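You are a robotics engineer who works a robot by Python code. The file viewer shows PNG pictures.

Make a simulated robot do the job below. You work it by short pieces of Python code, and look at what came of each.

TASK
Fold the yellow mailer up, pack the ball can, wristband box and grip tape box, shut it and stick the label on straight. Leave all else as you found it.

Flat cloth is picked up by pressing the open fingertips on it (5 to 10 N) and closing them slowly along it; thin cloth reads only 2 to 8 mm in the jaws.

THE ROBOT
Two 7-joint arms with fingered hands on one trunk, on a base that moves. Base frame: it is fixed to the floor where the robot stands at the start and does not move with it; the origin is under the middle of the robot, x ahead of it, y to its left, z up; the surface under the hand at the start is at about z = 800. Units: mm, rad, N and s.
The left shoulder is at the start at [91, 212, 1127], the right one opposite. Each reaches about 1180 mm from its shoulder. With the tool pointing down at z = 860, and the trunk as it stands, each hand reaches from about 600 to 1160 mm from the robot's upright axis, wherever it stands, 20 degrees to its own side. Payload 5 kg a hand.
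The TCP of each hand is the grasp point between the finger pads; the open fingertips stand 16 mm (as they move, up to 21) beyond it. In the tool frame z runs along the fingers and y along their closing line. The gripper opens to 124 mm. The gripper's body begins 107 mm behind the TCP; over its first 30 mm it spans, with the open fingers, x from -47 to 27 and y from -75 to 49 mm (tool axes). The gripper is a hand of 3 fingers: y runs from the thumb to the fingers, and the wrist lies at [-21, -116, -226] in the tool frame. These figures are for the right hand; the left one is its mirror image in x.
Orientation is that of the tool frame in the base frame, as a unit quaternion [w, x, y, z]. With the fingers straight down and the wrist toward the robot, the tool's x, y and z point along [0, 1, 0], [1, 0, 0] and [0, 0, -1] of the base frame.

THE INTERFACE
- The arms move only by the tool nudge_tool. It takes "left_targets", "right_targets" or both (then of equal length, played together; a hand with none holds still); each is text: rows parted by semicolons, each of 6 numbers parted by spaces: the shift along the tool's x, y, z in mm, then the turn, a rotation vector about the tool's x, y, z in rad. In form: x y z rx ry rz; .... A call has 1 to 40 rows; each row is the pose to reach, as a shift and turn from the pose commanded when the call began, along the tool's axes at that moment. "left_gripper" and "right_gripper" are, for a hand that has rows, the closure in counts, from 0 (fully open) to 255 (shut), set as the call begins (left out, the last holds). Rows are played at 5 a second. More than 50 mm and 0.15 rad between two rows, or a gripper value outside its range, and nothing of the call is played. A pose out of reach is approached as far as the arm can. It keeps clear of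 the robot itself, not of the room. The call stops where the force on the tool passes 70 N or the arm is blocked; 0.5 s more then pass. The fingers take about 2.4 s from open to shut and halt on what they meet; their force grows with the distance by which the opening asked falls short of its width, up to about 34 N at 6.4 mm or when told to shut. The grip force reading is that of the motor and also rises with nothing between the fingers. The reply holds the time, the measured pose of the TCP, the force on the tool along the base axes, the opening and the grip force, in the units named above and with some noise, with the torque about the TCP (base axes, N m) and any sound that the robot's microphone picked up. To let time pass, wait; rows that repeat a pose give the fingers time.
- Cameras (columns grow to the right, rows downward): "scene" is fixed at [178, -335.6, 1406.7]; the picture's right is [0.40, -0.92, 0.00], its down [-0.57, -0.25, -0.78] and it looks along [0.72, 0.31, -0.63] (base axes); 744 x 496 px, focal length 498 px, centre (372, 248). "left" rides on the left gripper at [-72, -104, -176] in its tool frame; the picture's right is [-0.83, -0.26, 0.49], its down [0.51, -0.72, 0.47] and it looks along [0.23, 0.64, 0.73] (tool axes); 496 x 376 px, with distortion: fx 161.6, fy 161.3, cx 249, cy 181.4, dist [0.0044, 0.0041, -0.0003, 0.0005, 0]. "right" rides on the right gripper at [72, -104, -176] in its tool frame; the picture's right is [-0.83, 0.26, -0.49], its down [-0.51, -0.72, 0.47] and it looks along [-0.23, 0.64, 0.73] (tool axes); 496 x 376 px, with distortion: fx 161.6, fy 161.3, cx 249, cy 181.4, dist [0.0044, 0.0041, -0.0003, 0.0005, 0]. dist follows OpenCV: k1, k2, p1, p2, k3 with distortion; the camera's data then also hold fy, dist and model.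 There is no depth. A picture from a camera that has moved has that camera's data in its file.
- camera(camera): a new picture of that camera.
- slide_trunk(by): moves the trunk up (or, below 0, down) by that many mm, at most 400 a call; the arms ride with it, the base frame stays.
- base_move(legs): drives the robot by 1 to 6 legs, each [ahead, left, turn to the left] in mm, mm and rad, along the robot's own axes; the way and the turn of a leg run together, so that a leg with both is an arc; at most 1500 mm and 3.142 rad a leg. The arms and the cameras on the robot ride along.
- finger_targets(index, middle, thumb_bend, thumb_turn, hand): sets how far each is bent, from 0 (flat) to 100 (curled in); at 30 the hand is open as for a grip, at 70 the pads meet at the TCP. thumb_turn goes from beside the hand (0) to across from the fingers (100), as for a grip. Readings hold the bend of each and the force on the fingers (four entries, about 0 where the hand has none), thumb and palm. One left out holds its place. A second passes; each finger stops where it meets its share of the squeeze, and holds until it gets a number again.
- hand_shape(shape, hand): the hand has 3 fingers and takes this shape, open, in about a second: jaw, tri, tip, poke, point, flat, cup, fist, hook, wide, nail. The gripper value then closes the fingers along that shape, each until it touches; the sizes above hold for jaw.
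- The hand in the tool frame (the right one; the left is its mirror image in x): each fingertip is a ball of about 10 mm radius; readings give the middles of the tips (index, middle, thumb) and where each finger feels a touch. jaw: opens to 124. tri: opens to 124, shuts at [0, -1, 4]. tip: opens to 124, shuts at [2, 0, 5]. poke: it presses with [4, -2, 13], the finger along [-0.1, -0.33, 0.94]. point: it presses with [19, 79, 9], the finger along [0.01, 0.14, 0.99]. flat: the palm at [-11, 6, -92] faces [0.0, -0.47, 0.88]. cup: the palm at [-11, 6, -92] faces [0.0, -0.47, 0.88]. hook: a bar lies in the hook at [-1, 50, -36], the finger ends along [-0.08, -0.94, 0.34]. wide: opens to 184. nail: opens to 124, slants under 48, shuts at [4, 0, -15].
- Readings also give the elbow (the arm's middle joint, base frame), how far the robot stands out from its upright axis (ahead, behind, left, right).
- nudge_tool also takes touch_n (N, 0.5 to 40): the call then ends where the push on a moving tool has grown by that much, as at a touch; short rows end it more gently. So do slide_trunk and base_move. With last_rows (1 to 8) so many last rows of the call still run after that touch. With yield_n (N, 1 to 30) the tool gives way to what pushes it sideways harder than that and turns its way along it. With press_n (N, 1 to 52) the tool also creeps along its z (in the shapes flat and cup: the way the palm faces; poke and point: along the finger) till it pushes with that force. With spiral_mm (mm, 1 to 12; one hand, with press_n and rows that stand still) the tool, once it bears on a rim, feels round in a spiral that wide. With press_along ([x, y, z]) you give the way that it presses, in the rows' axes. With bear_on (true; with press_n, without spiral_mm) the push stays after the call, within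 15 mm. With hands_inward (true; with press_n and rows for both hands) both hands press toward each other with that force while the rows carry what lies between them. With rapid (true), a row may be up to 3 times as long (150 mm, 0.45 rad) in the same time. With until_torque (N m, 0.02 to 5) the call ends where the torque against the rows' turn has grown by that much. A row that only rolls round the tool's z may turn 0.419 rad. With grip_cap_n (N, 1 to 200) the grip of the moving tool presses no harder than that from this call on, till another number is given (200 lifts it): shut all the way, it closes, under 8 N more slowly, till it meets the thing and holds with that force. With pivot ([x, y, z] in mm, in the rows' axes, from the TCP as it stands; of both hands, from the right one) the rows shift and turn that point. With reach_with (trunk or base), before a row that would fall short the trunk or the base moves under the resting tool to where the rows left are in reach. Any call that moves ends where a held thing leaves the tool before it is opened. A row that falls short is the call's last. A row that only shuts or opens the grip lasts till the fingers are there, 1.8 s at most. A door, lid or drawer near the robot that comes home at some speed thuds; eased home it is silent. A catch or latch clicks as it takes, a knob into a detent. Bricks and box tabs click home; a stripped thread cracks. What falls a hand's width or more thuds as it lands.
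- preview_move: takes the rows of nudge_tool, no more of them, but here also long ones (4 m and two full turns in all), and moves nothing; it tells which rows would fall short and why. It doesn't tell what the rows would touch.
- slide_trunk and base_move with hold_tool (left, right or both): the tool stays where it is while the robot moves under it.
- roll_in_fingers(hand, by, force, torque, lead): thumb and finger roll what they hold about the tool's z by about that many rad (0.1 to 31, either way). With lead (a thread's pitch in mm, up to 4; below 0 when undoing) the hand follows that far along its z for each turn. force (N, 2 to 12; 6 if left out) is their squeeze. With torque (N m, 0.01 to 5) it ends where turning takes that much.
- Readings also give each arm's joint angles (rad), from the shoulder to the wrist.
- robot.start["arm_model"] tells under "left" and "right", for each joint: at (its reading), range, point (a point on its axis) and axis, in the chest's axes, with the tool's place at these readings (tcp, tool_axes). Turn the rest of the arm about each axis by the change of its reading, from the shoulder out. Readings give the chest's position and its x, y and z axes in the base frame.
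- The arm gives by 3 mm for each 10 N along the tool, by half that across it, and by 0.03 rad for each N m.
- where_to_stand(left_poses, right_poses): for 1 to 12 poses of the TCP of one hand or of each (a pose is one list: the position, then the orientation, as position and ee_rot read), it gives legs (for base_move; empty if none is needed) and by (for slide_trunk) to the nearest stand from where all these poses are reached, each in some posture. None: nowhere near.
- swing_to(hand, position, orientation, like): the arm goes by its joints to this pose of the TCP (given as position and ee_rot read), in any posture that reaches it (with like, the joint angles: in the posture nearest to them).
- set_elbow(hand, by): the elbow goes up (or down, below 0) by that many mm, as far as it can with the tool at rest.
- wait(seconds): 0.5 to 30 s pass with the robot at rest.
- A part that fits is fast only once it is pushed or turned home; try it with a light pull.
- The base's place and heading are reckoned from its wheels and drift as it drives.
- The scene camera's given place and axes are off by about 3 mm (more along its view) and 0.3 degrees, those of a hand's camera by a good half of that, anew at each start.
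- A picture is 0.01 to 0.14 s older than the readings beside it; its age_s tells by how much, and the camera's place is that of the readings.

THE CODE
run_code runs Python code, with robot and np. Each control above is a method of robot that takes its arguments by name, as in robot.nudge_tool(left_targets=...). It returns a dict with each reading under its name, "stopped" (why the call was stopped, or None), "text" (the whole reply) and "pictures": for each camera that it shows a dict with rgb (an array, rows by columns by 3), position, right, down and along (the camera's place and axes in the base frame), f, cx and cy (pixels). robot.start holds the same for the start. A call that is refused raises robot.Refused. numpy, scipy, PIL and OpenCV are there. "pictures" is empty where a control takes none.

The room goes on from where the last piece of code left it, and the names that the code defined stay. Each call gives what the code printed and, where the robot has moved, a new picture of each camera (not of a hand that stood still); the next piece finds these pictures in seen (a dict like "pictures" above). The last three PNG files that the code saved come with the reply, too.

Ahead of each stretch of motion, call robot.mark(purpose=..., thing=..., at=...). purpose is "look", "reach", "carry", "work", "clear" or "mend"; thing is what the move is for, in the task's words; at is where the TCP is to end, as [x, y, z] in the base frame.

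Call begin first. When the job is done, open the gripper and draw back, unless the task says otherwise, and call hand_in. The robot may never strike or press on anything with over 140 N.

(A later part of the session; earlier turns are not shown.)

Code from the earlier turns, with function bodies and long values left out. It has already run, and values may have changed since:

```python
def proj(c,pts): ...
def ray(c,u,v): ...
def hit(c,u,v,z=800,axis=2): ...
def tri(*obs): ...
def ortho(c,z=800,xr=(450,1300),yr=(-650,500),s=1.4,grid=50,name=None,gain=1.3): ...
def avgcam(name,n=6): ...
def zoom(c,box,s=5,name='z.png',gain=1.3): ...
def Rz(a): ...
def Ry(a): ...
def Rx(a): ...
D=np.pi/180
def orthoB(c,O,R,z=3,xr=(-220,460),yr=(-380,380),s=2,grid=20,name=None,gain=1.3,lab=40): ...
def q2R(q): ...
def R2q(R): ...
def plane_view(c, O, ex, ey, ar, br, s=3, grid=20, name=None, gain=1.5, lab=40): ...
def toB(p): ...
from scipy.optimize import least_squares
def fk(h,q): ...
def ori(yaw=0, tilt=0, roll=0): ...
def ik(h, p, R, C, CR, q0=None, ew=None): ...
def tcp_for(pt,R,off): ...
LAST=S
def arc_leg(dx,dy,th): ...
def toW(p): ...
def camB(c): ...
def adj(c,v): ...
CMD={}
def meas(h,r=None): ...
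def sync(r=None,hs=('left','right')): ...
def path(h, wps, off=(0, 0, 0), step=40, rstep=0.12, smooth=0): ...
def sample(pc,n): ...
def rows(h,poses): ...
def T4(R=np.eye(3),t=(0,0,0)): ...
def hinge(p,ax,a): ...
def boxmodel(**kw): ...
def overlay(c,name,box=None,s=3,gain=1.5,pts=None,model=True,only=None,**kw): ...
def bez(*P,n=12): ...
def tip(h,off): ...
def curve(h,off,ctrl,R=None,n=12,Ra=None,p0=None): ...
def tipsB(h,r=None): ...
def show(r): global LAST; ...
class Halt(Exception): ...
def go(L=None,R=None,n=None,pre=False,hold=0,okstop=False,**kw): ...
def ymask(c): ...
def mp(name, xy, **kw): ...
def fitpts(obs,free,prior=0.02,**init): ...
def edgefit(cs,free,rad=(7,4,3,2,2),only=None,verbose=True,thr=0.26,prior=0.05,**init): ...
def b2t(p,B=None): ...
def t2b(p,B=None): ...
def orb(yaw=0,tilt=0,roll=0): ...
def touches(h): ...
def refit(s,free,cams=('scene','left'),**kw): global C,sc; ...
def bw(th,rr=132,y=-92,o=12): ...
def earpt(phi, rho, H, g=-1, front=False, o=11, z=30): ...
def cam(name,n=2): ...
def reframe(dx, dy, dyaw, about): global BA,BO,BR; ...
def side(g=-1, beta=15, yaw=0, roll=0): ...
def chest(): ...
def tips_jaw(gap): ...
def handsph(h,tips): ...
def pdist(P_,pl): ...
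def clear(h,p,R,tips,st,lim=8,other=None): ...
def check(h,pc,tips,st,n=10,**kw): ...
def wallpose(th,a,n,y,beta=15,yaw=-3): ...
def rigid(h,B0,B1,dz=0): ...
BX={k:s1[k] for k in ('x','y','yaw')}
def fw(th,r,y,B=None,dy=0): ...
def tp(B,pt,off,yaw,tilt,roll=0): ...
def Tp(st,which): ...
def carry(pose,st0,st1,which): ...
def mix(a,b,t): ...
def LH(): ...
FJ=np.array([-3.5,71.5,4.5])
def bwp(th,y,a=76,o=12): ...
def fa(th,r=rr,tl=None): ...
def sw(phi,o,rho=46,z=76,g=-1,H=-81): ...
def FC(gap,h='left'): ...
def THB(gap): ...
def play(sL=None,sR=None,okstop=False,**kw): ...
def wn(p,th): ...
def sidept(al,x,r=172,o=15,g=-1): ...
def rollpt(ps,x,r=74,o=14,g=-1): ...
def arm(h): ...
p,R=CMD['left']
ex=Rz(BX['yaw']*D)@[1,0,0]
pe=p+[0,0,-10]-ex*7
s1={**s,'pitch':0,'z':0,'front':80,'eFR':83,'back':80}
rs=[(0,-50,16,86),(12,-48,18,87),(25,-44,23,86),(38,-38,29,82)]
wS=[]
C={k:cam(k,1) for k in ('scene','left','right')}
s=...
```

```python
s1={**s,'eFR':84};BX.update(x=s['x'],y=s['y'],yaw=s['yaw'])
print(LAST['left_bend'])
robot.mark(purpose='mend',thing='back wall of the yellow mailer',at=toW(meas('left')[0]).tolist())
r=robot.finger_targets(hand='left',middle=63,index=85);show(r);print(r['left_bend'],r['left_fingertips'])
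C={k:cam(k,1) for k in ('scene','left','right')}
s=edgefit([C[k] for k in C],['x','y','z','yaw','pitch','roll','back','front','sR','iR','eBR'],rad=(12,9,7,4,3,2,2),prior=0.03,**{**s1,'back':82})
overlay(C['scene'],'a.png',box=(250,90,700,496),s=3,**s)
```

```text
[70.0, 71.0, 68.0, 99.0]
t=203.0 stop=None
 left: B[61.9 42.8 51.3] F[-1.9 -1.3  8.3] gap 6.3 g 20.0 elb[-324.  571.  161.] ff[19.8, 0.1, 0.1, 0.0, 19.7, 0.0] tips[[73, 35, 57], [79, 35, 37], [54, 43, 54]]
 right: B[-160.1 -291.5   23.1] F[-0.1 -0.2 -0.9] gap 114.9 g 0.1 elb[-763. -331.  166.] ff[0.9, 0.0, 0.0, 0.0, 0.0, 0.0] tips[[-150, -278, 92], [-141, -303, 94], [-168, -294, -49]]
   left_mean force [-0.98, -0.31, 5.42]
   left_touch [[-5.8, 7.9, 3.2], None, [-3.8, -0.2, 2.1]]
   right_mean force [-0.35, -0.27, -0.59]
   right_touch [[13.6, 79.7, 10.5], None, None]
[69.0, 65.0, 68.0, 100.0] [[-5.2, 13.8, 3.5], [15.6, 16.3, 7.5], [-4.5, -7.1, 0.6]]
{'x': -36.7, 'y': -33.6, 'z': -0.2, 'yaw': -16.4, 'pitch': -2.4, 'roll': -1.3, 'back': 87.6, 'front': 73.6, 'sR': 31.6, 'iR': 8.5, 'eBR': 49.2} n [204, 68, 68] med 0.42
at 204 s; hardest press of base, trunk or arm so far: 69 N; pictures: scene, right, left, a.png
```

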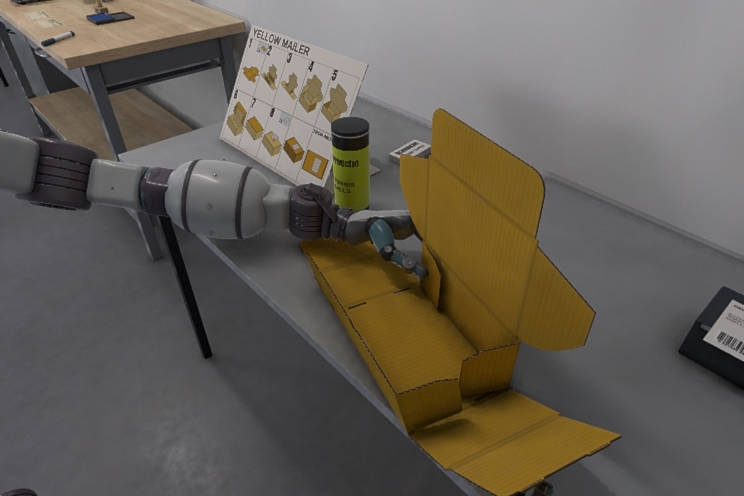

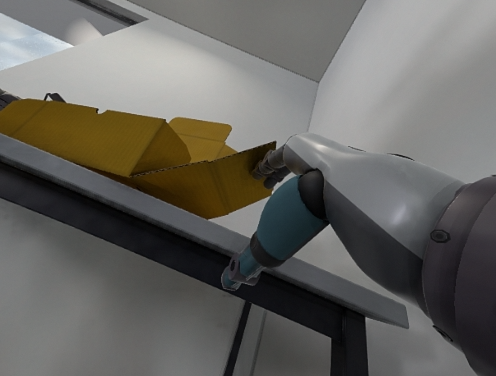

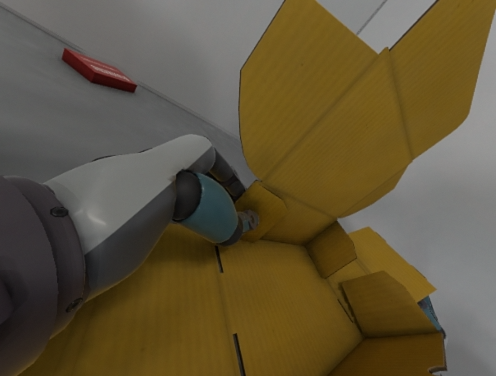

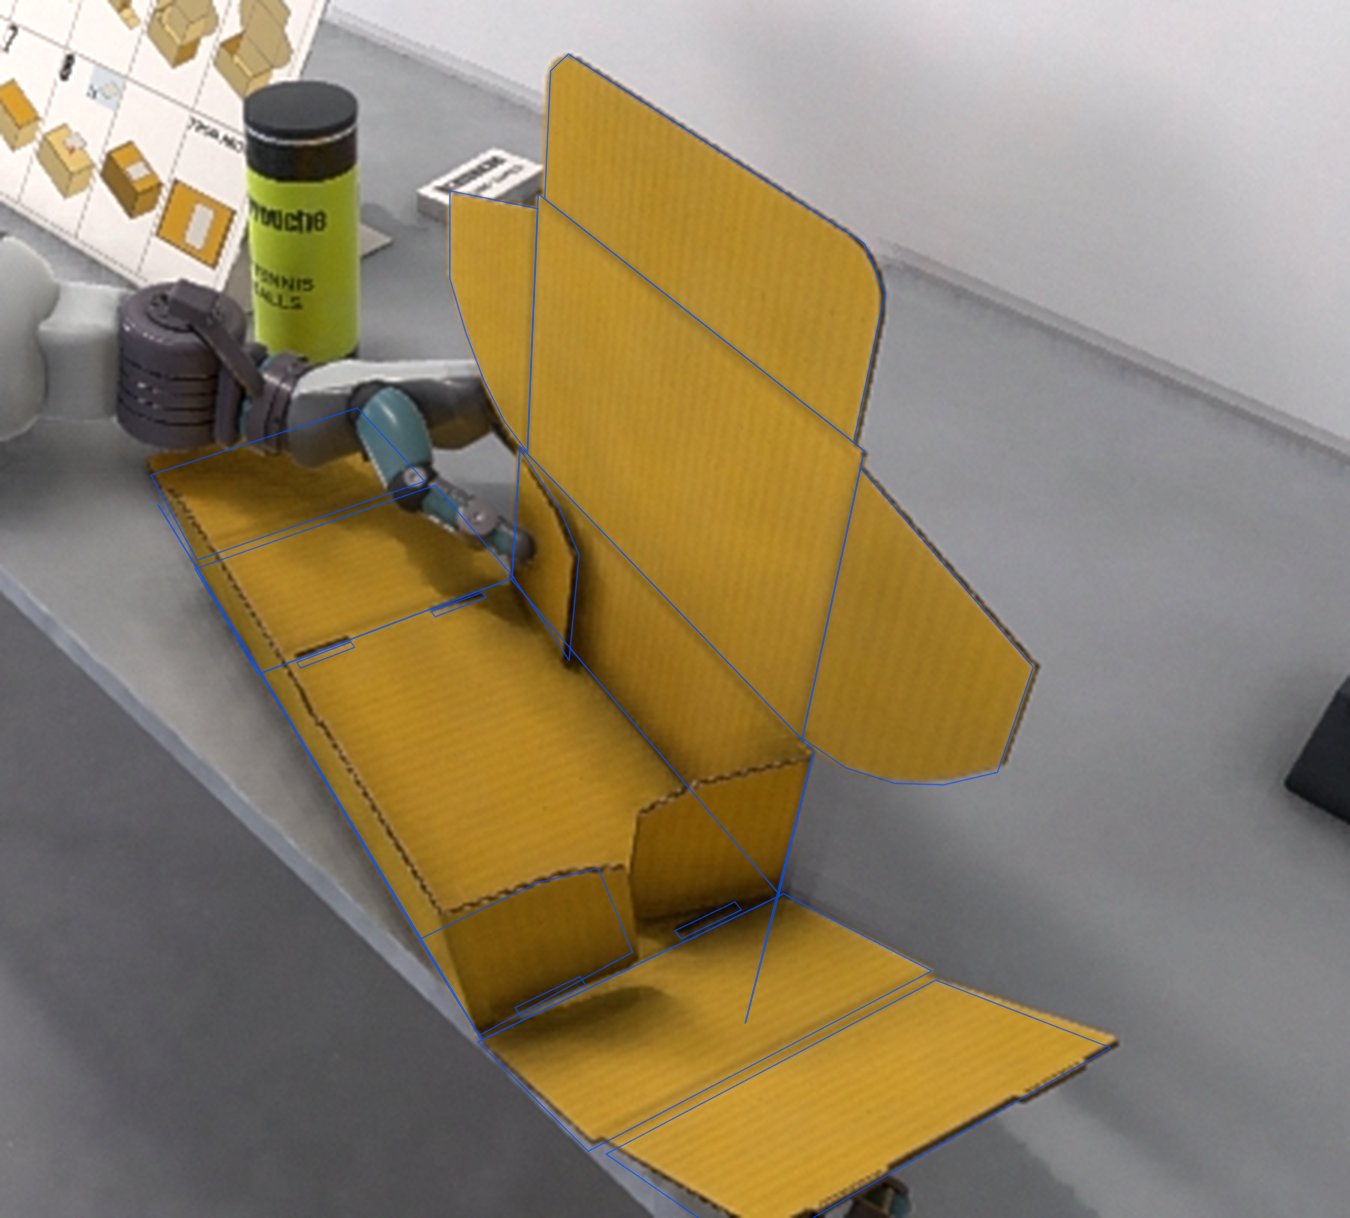

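```python
s1={**s,'eFR':84,'eBR':102,'front':80,'pitch':0,'roll':0,'z':0,'back':89,'x':-37.5};BX.update(x=s1['x'],y=s1['y'],yaw=s1['yaw'])
print(t2b(tip('right',FJ)).round())
rs=[(50,-28,34,75),(62,-8,39,67),(75,12,43,58),(88,26,47,50)]
wS=[(sidept(al,x,r=171,o=18+3*(al/88)**2),orb(yw,tl)) for al,x,yw,tl in rs]
robot.mark(purpose='work',thing='right side wall of the yellow mailer',at=toW(wS[-1][0]-wS[-1][1]@FJ).tolist())
r=go(R=path('right',wS,FJ,step=22))
print([t2b(t).round() for t in tipsB('right')])
C={k:cam(k,1) for k in ('scene','left','right')}
s=edgefit([C[k] for k in C],['x','y','yaw','back','sR','iR'],rad=(9,7,4,3,2,2),prior=0.05,**{**s1,'sR':80,'iR':12})
overlay(C['scene'],'a.png',box=(250,90,700,496),s=3,**s);overlay(C['right'],'c.png',s=2,**s);overlay(C['left'],'b.png',box=(230,120,496,376),s=4,**s)
```

```text
[ -29. -277.   92.]
t=205.8 stop=None
 left: B[62.2 42.9 50.8] F[ 0.3 -1.1  7.1] gap 6.3 g 19.7 elb[-324.  571.  161.] ff[19.9, 0.0, 0.0, 0.1, 19.2, 0.0] tips[[73, 34, 56], [79, 35, 36], [55, 44, 52]]
 right: B[-101.2 -209.2  120. ] F[ 0.7 -1.1 -0.1] gap 114.8 g 0.0 elb[-692. -443.  370.] ff[0.5, 0.0, 0.0, 0.0, 0.1, 0.1] tips[[-68, -180, 163], [-49, -197, 172], [-140, -232, 63]]
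   left_touch [[-5.1, 8.0, 2.8], None, [-2.3, 0.8, 2.0]]
   right_touch [[13.8, 68.6, 15.0], None, None]
[array([  13., -149.,  163.]), array([  35., -160.,  172.]), array([ -42., -220.,   63.])]
{'x': -40.0, 'y': -35.8, 'yaw': -16.4, 'back': 89.8, 'sR': 81.1, 'iR': -3.3} n [137, 44, 153] med 0.69
at 206 s; hardest press of base, trunk or arm so far: 69 N; pictures: scene, right, a.png, c.png, b.png
```

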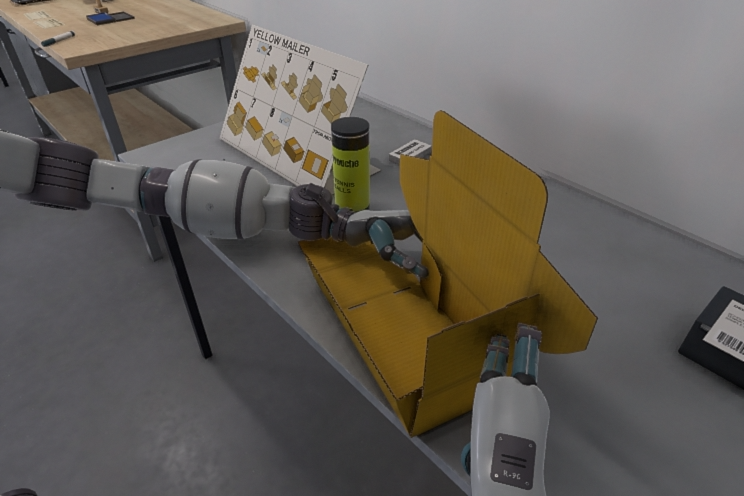

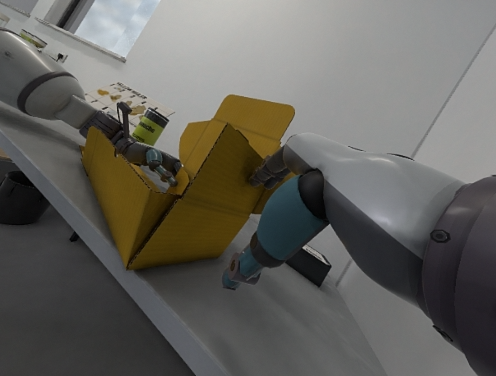

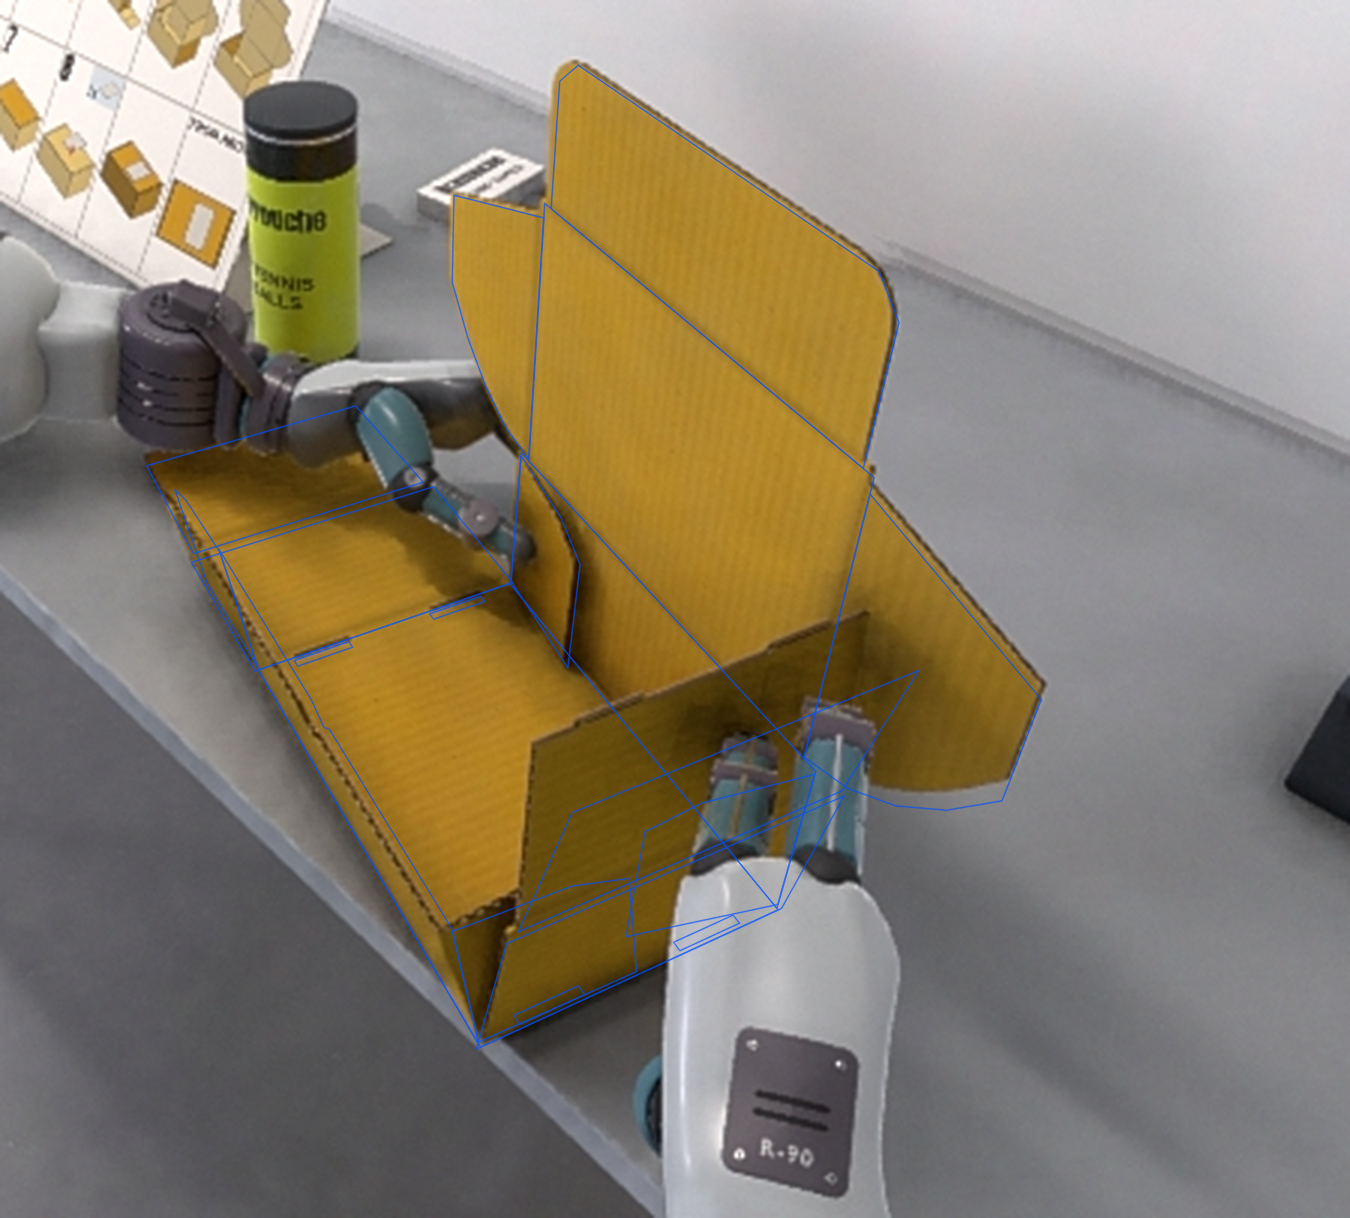

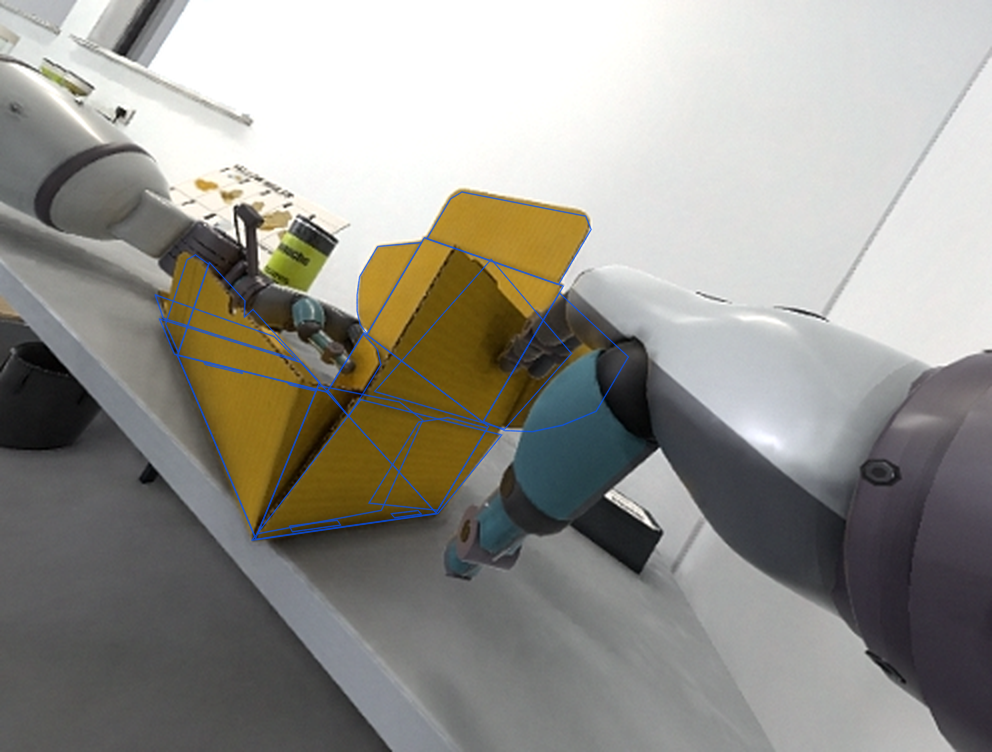

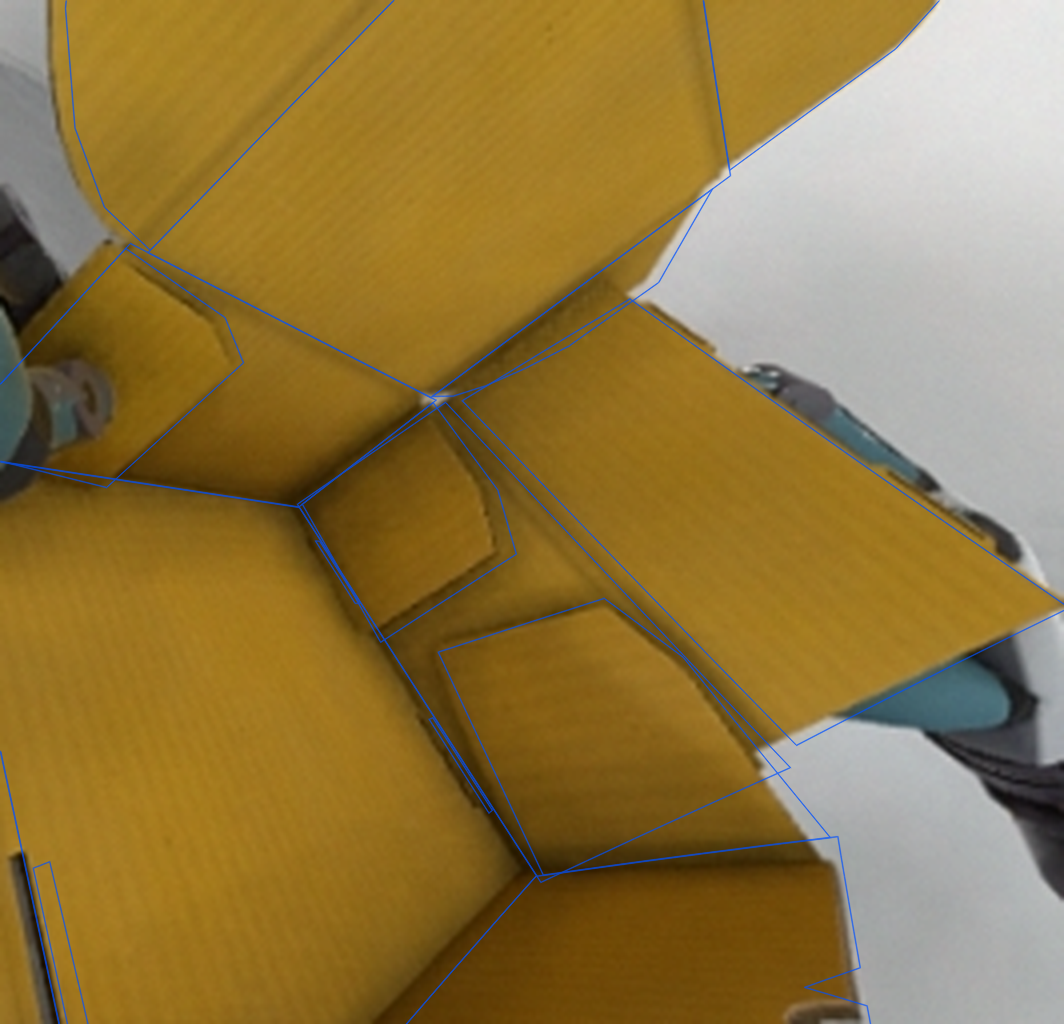

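```python
s1={**s1,'x':-39,'y':-33.5,'front':77,'sR':90};BX.update(x=s1['x'],y=s1['y'],yaw=-16.4)
tab=np.array([(-3,27,49,48,108,19),(6,28,51,46,98,18),(15,28,53,44,88,17),(24,27,56,42,80,16),(33,26,59,40,80,16),(42,24,63,38,80,16),(51,21,67,36,80,16),(60,17,71,34,80,16),(69,13,75,32,80,16),(78,9,79,30,80,16),(87,5,83,27,80,16)])
sR=[]
for ps,x,yw,tl,g,o in tab:
    R_=orb(yw,tl);p_=rollpt(ps,x,o=o)-R_@FC(g,'right');sR.append((p_,R_))
    o_=clear('right',p_,R_,tips_jaw(g),{**s1,'iR':max(ps,0),'eFR':92},lim=6,other=LH())
    print(ps,t2b(p_+R_@THB(g)).round(),o_)
robot.mark(purpose='work',thing='right inner wall of the yellow mailer',at=toW(sR[-1][0]).tolist())
r=play(None,sR,right_gripper=90)
print([t2b(t).round() for t in tipsB('right')])
C={k:cam(k,1) for k in ('scene','left','right')}
s=edgefit([C[k] for k in C],['x','y','yaw','back','sR','iR'],rad=(9,7,4,3,2,2),prior=0.05,**{**s1,'sR':90,'iR':85})
overlay(C['scene'],'a.png',box=(250,90,700,496),s=3,**s);overlay(C['right'],'c.png',s=2,**s);overlay(C['left'],'b.png',box=(230,120,496,376),s=4,model=False)
```

```text
-3 [ -33. -210.   83.] ['iR:idxT 0']
6 [ -27. -197.   96.] ['iR:idxT -4']
15 [ -23. -182.  106.] ['iR:idxT -5']
24 [ -18. -169.  113.] ['iR:idxT -6']
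33 [ -17. -162.  112.] ['iR:idxT -5']
42 [ -16. -156.  110.] ['iR:idxT -4']
51 [ -15. -151.  106.] ['iR:idxT -3']
60 [ -14. -146.  101.] ['iR:idxT -2']
69 [ -13. -143.   94.] ['sR:thT 4', 'iR:idxT -1']
78 [ -11. -140.   87.] ['sR:thT 2', 'iR:idxT -0']
87 [ -10. -140.   80.] ['sR:thT 1', 'iR:idxT 0']
t=209.3 stop=None
 left: B[63.2 43.3 50.4] F[-0.7 -1.5  6. ] gap 6.3 g 19.3 elb[-319.  573.  165.] ff[19.5, 0.0, 0.0, 0.0, 19.6, 0.0] tips[[74, 34, 55], [80, 35, 36], [56, 44, 52]]
 right: B[ -72.8 -126.5  112.4] F[ 0.7 -0.5  0.9] gap 81.3 g 0.0 elb[-554. -429.  354.] ff[0.0, 1.9, 0.1, 0.0, 0.0, 0.0] tips[[-62, -81, 131], [-39, -90, 132], [-91, -167, 86]]
   left_touch [[-6.4, 7.2, 3.3], None, [-2.7, 0.4, 1.3]]
   right_touch [None, [-10.2, 49.6, 16.2], None]
  off by right [-1.4  0.7  2.8]
[array([ -9., -52., 131.]), array([ 16., -55., 132.]), array([ -12., -143.,   86.])]
{'x': -43.3, 'y': -33.0, 'yaw': -18.1, 'back': 89.4, 'sR': 89.3, 'iR': 83.9} n [163, 60, 126] med 0.7
at 209 s; hardest press of base, trunk or arm so far: 69 N; pictures: scene, right, a.png, c.png, b.png
```

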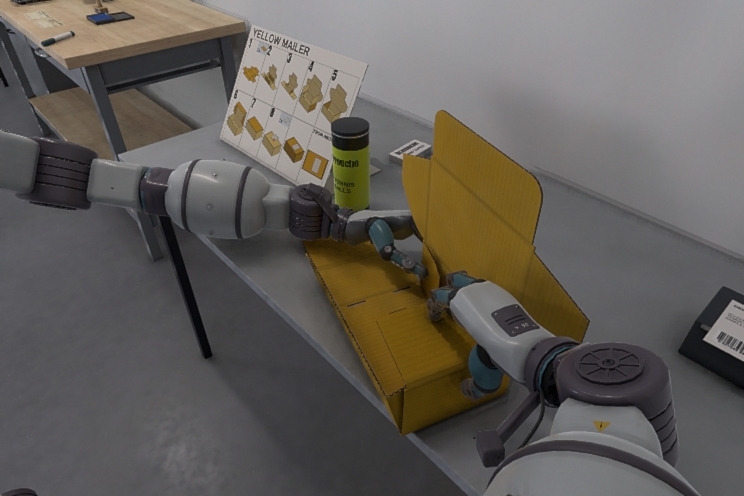

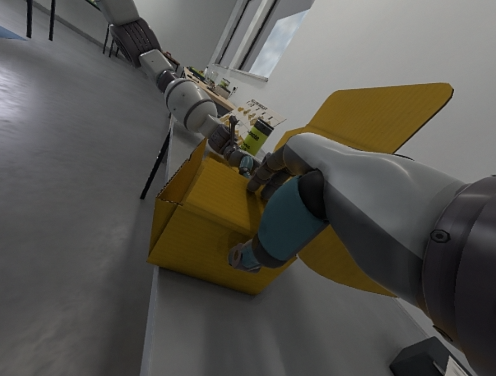

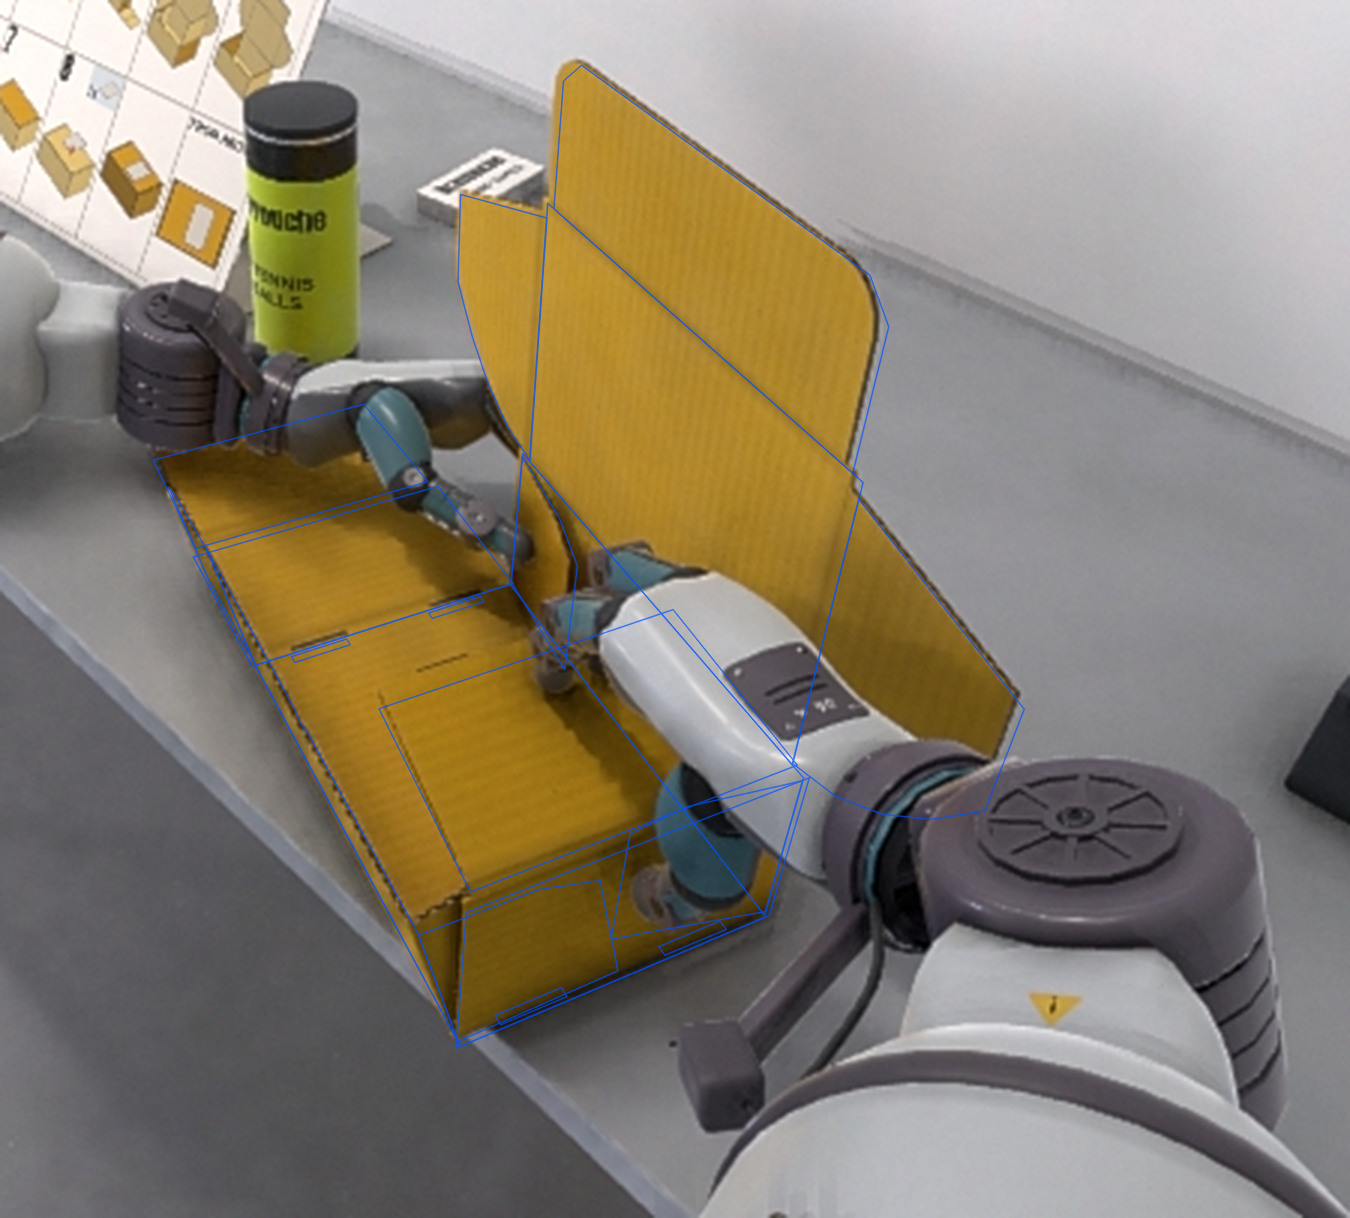

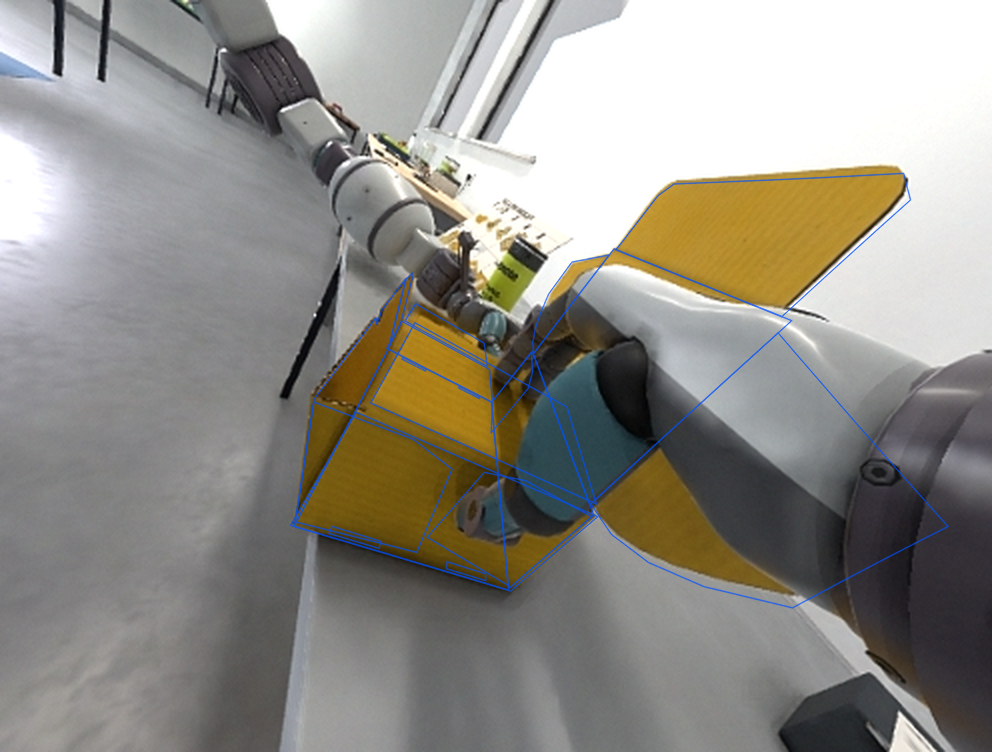

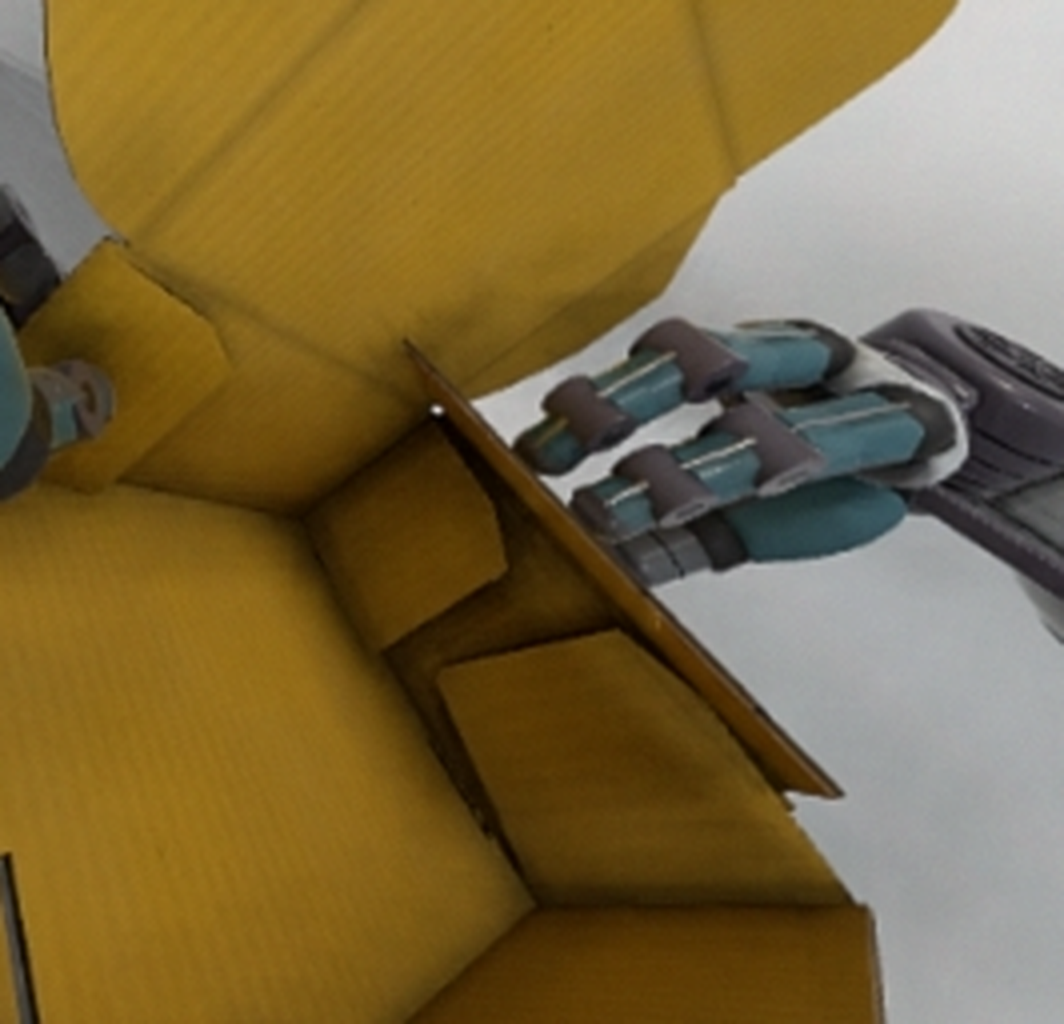

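```python
s1={**s1,'x':-42.5,'y':-32.5,'yaw':-18,'iR':84};BX.update(x=s1['x'],y=s1['y'],yaw=s1['yaw'])
print(t2b(tip('right',FC(81,'right'))).round(),t2b(tip('right',THB(81))).round())
tab=np.array([(95,4,86,23,74,14),(103,2,88,19,69,13),(111,1,90,15,69,13),(119,0,90,11,69,13),(127,0,90,8,69,13)])
sR=[]
for ps,x,yw,tl,g,o in tab:
    R_=orb(yw,tl);p_=rollpt(ps,x,r=72,o=o)-R_@FC(g,'right');sR.append((p_,R_))
    o_=clear('right',p_,R_,tips_jaw(g),{**s1,'iR':ps,'eFR':92},lim=6,other=LH())
    print(ps,t2b(p_+R_@THB(g)).round(),o_)
robot.mark(purpose='work',thing='right inner wall of the yellow mailer',at=toW(sR[-1][0]).tolist())
r=play(None,sR,right_gripper=113)
print([t2b(t).round() for t in tipsB('right')])
C={k:cam(k,1) for k in ('scene','left','right')}
s=edgefit([C[k] for k in C],['x','y','yaw','back','sR','iR'],rad=(9,7,4,3,2,2),prior=0.05,**{**s1,'sR':88,'iR':127})
overlay(C['scene'],'a.png',box=(330,260,560,470),s=5,model=False);overlay(C['right'],'c.png',box=(120,100,380,330),s=4,**s);overlay(C['left'],'b.png',box=(230,120,496,376),s=4,model=False)
```

```text
[ 10. -50. 124.] [  -2. -140.   80.]
95 [  -6. -138.   77.] ['sR:thT -1', 'iR:midT -1']
103 [  -5. -136.   73.] ['sR:thT -3', 'iR:midT -2']
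111 [  -3. -139.   69.] ['sR:thT 0', 'iR:idxT -2']
119 [  -4. -142.   65.] ['sR:thT 4', 'iR:idxT -2']
127 [  -4. -147.   61.] ['iR:idxT -2']
t=210.9 stop=None
 left: B[61.1 44.9 51.3] F[ 1.7 -0.8  5.2] gap 6.4 g 19.1 elb[-321.  572.  162.] ff[20.5, 0.0, 0.0, 0.0, 17.7, 0.0] tips[[74, 36, 58], [78, 37, 37], [54, 45, 53]]
 right: B[ -77.7 -128.7   92.1] F[ 1.5 -1.5 30.4] gap 72.2 g 0.1 elb[-525. -420.  361.] ff[0.9, 27.9, 0.0, 0.0, 0.1, 0.0] tips[[-73, -81, 96], [-48, -89, 98], [-92, -171, 81]]
   left_touch [[-6.7, 9.1, 3.2], None, [-1.9, 1.8, 1.9]]
   right_touch [[8.8, 43.1, 12.0], [-10.1, 45.4, 14.0], None]
  off by right [ 0.5  1.6 17.4]
[array([-14., -56.,  96.]), array([ 13., -56.,  98.]), array([  -4., -147.,   81.])]
{'x': -42.2, 'y': -30.5, 'yaw': -18.3, 'back': 89.6, 'sR': 88.7, 'iR': 180.7} n [146, 58, 98] med 0.61
at 211 s; hardest press of base, trunk or arm so far: 69 N; pictures: scene, right, a.png, c.png, b.png
```

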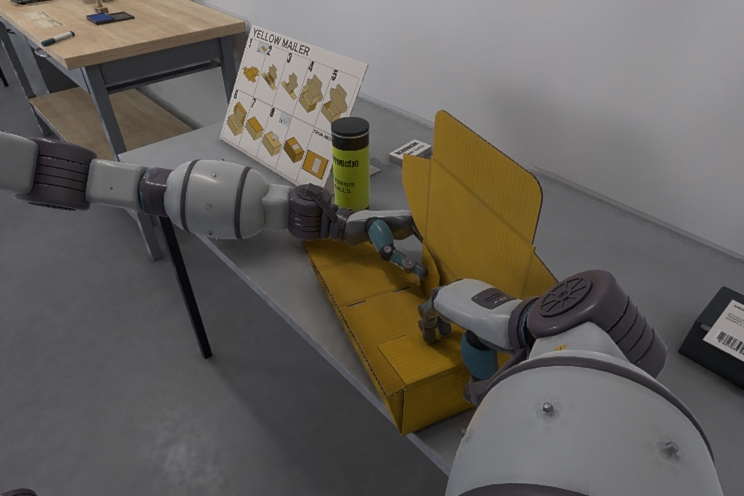

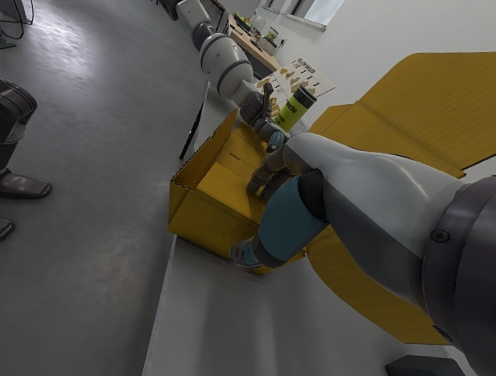

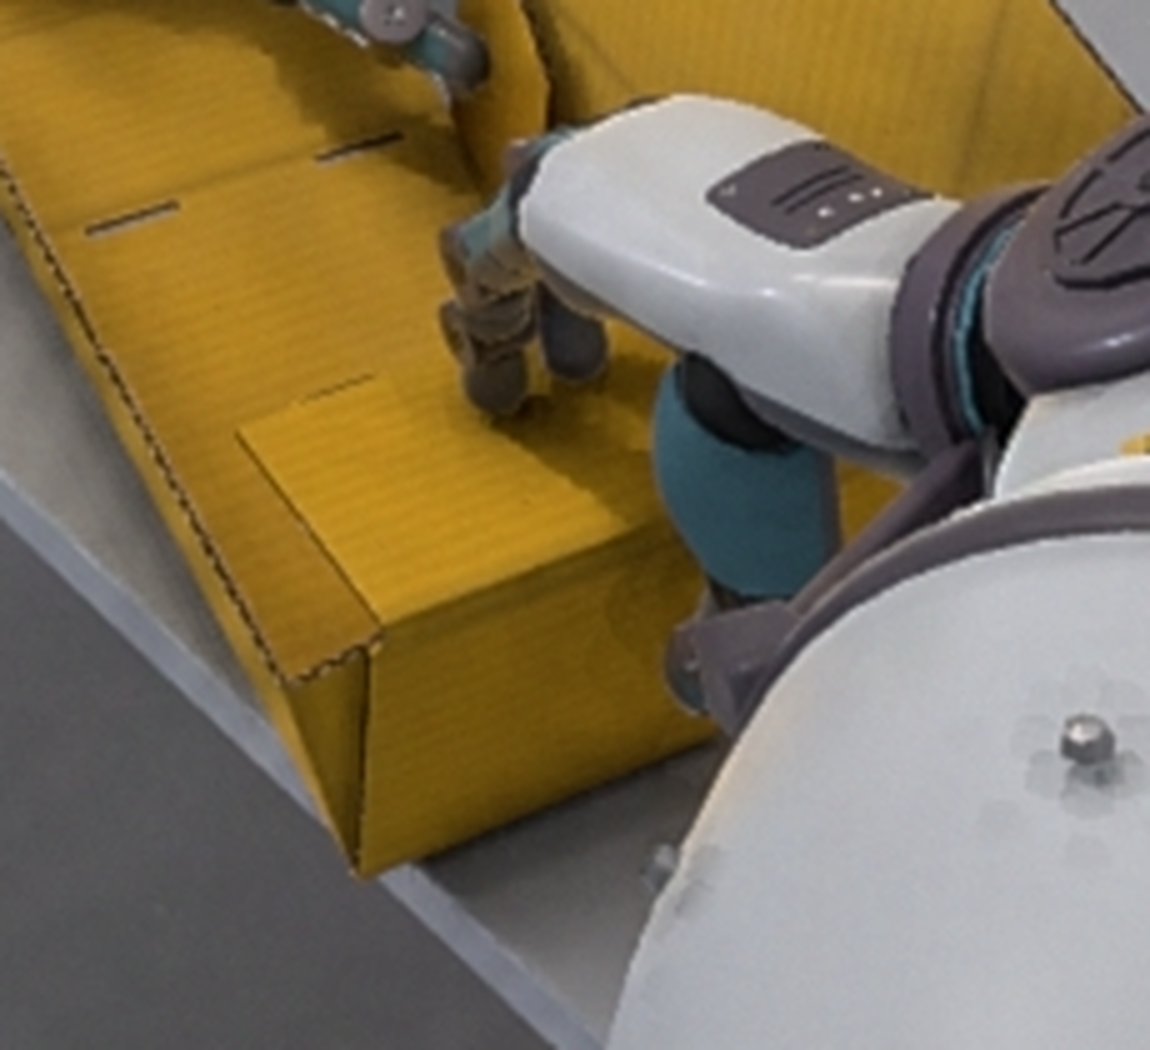

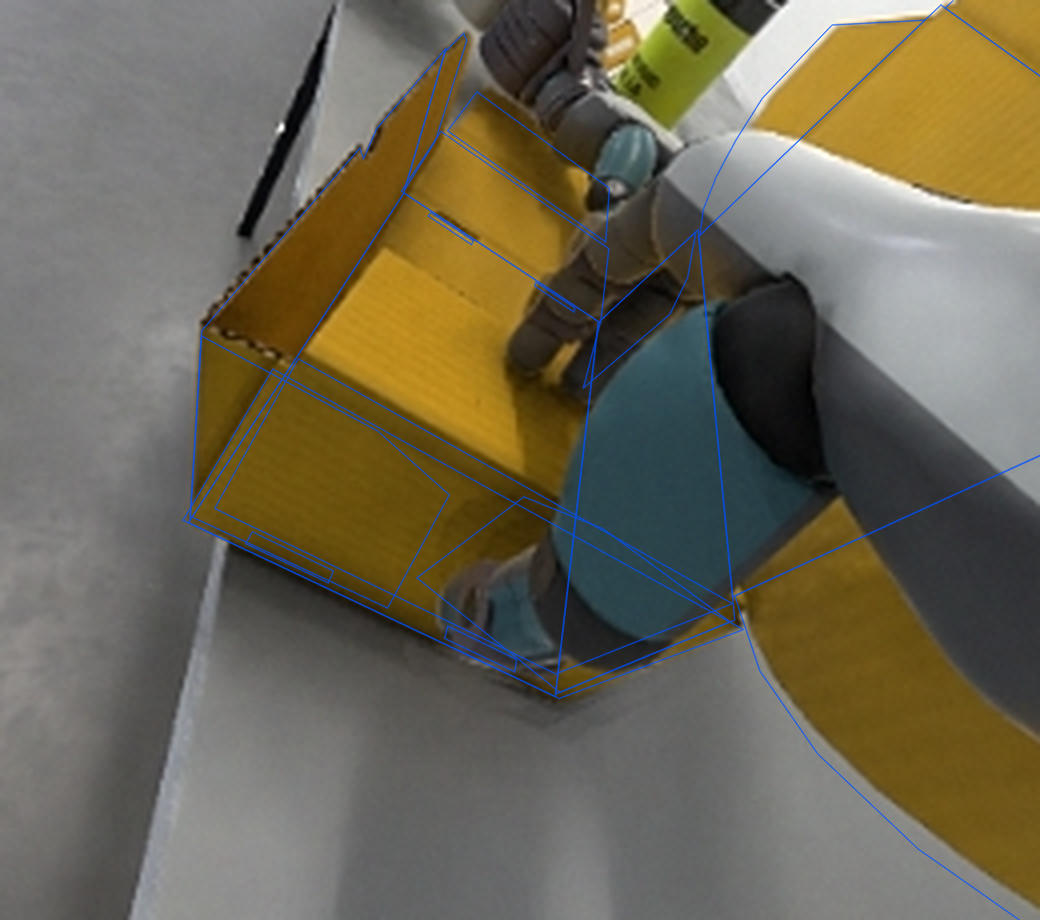

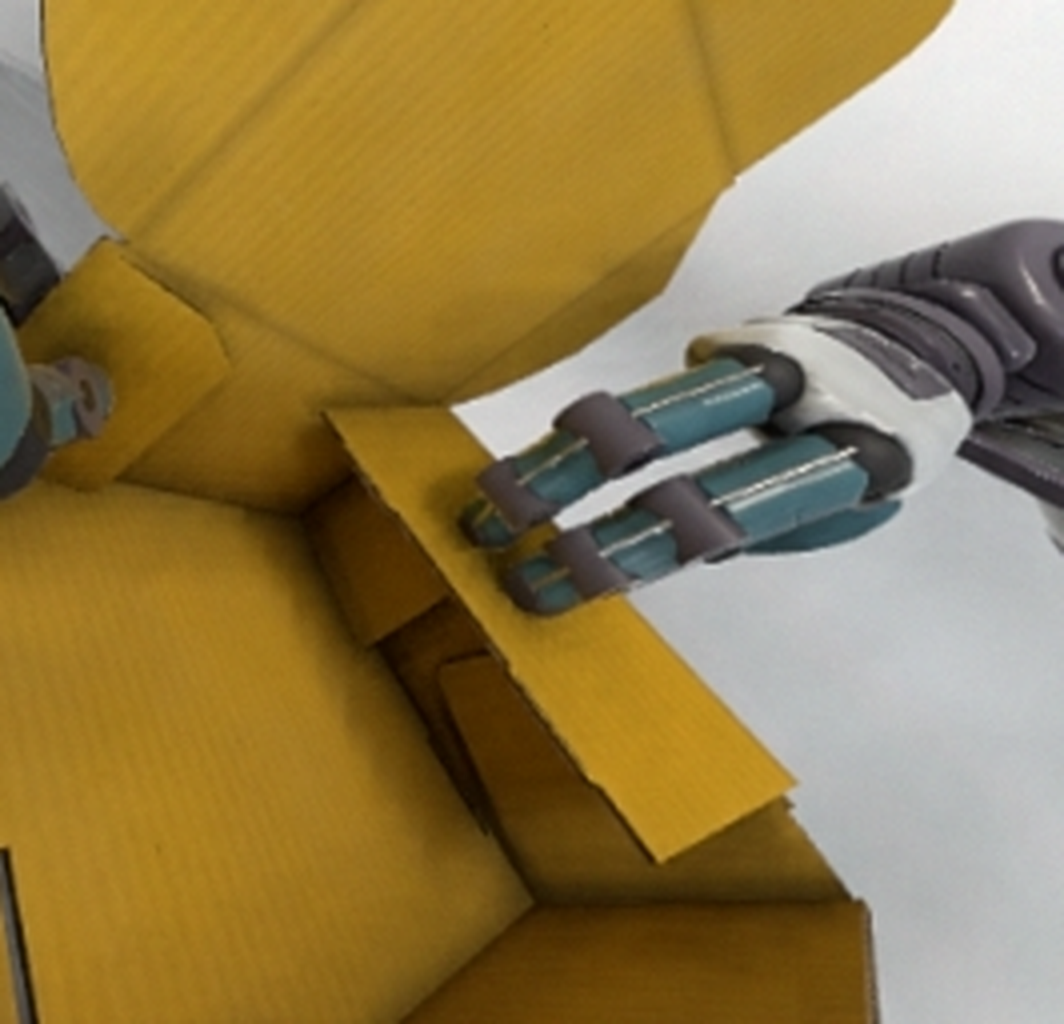

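```python
c=C['left']
def px(u,v): return np.array([230+u/4,120+v/4])
obs={'earbot':px(441,665),'ftop':px(863,900),'corner':px(535,905),'bcorner':px(305,515),'bear':px(375,645),'innerF':px(660,860),'innerB':px(325,412),'stripF':px(797,783)}
def mod(x):
    m=boxmodel(**{**s1,'x':x[0],'y':x[1],'yaw':x[2],'front':x[3],'eFR':x[4],'eBR':x[5],'iR':x[6],'sR':x[7]})
    return {'earbot':m['eFR'][1],'ftop':m['front'][6],'corner':m['base'][0],'bcorner':m['base'][3],'bear':m['eBR'][1],'innerF':m['iR'][1],'innerB':m['iR'][2],'stripF':m['iR'][0]}
def f(x):
    m=mod(x);return np.concatenate([proj(c,m[k])-obs[k] for k in obs]+[0.3*(x[:3]-[-42.5,-31.5,-18.2]),[0.2*(x[7]-90)]])
o=least_squares(f,[-42.5,-31.5,-18.2,77,92,100,105,90]);print(o.x.round(1),o.fun.round(1))
overlay(C['right'],'c.png',box=(150,160,250,250),s=10,model=False,gain=2);overlay(C['scene'],'a.png',box=(370,360,440,440),s=12,model=False,gain=2)
```

```text
[-38.9 -27.3 -18.9  77.   91.  106.6 110.9  88.9] [-0.1 -0.7  3.4 -2.4  1.2 -1.2 -1.1 -0.2 -0.3  0.6 -0.4 -0.3 -0.5 -0.8
  2.7 -1.   1.1  1.3 -0.2 -0.2]
at 211 s; hardest press of base, trunk or arm so far: 69 N; pictures: c.png, a.png
```

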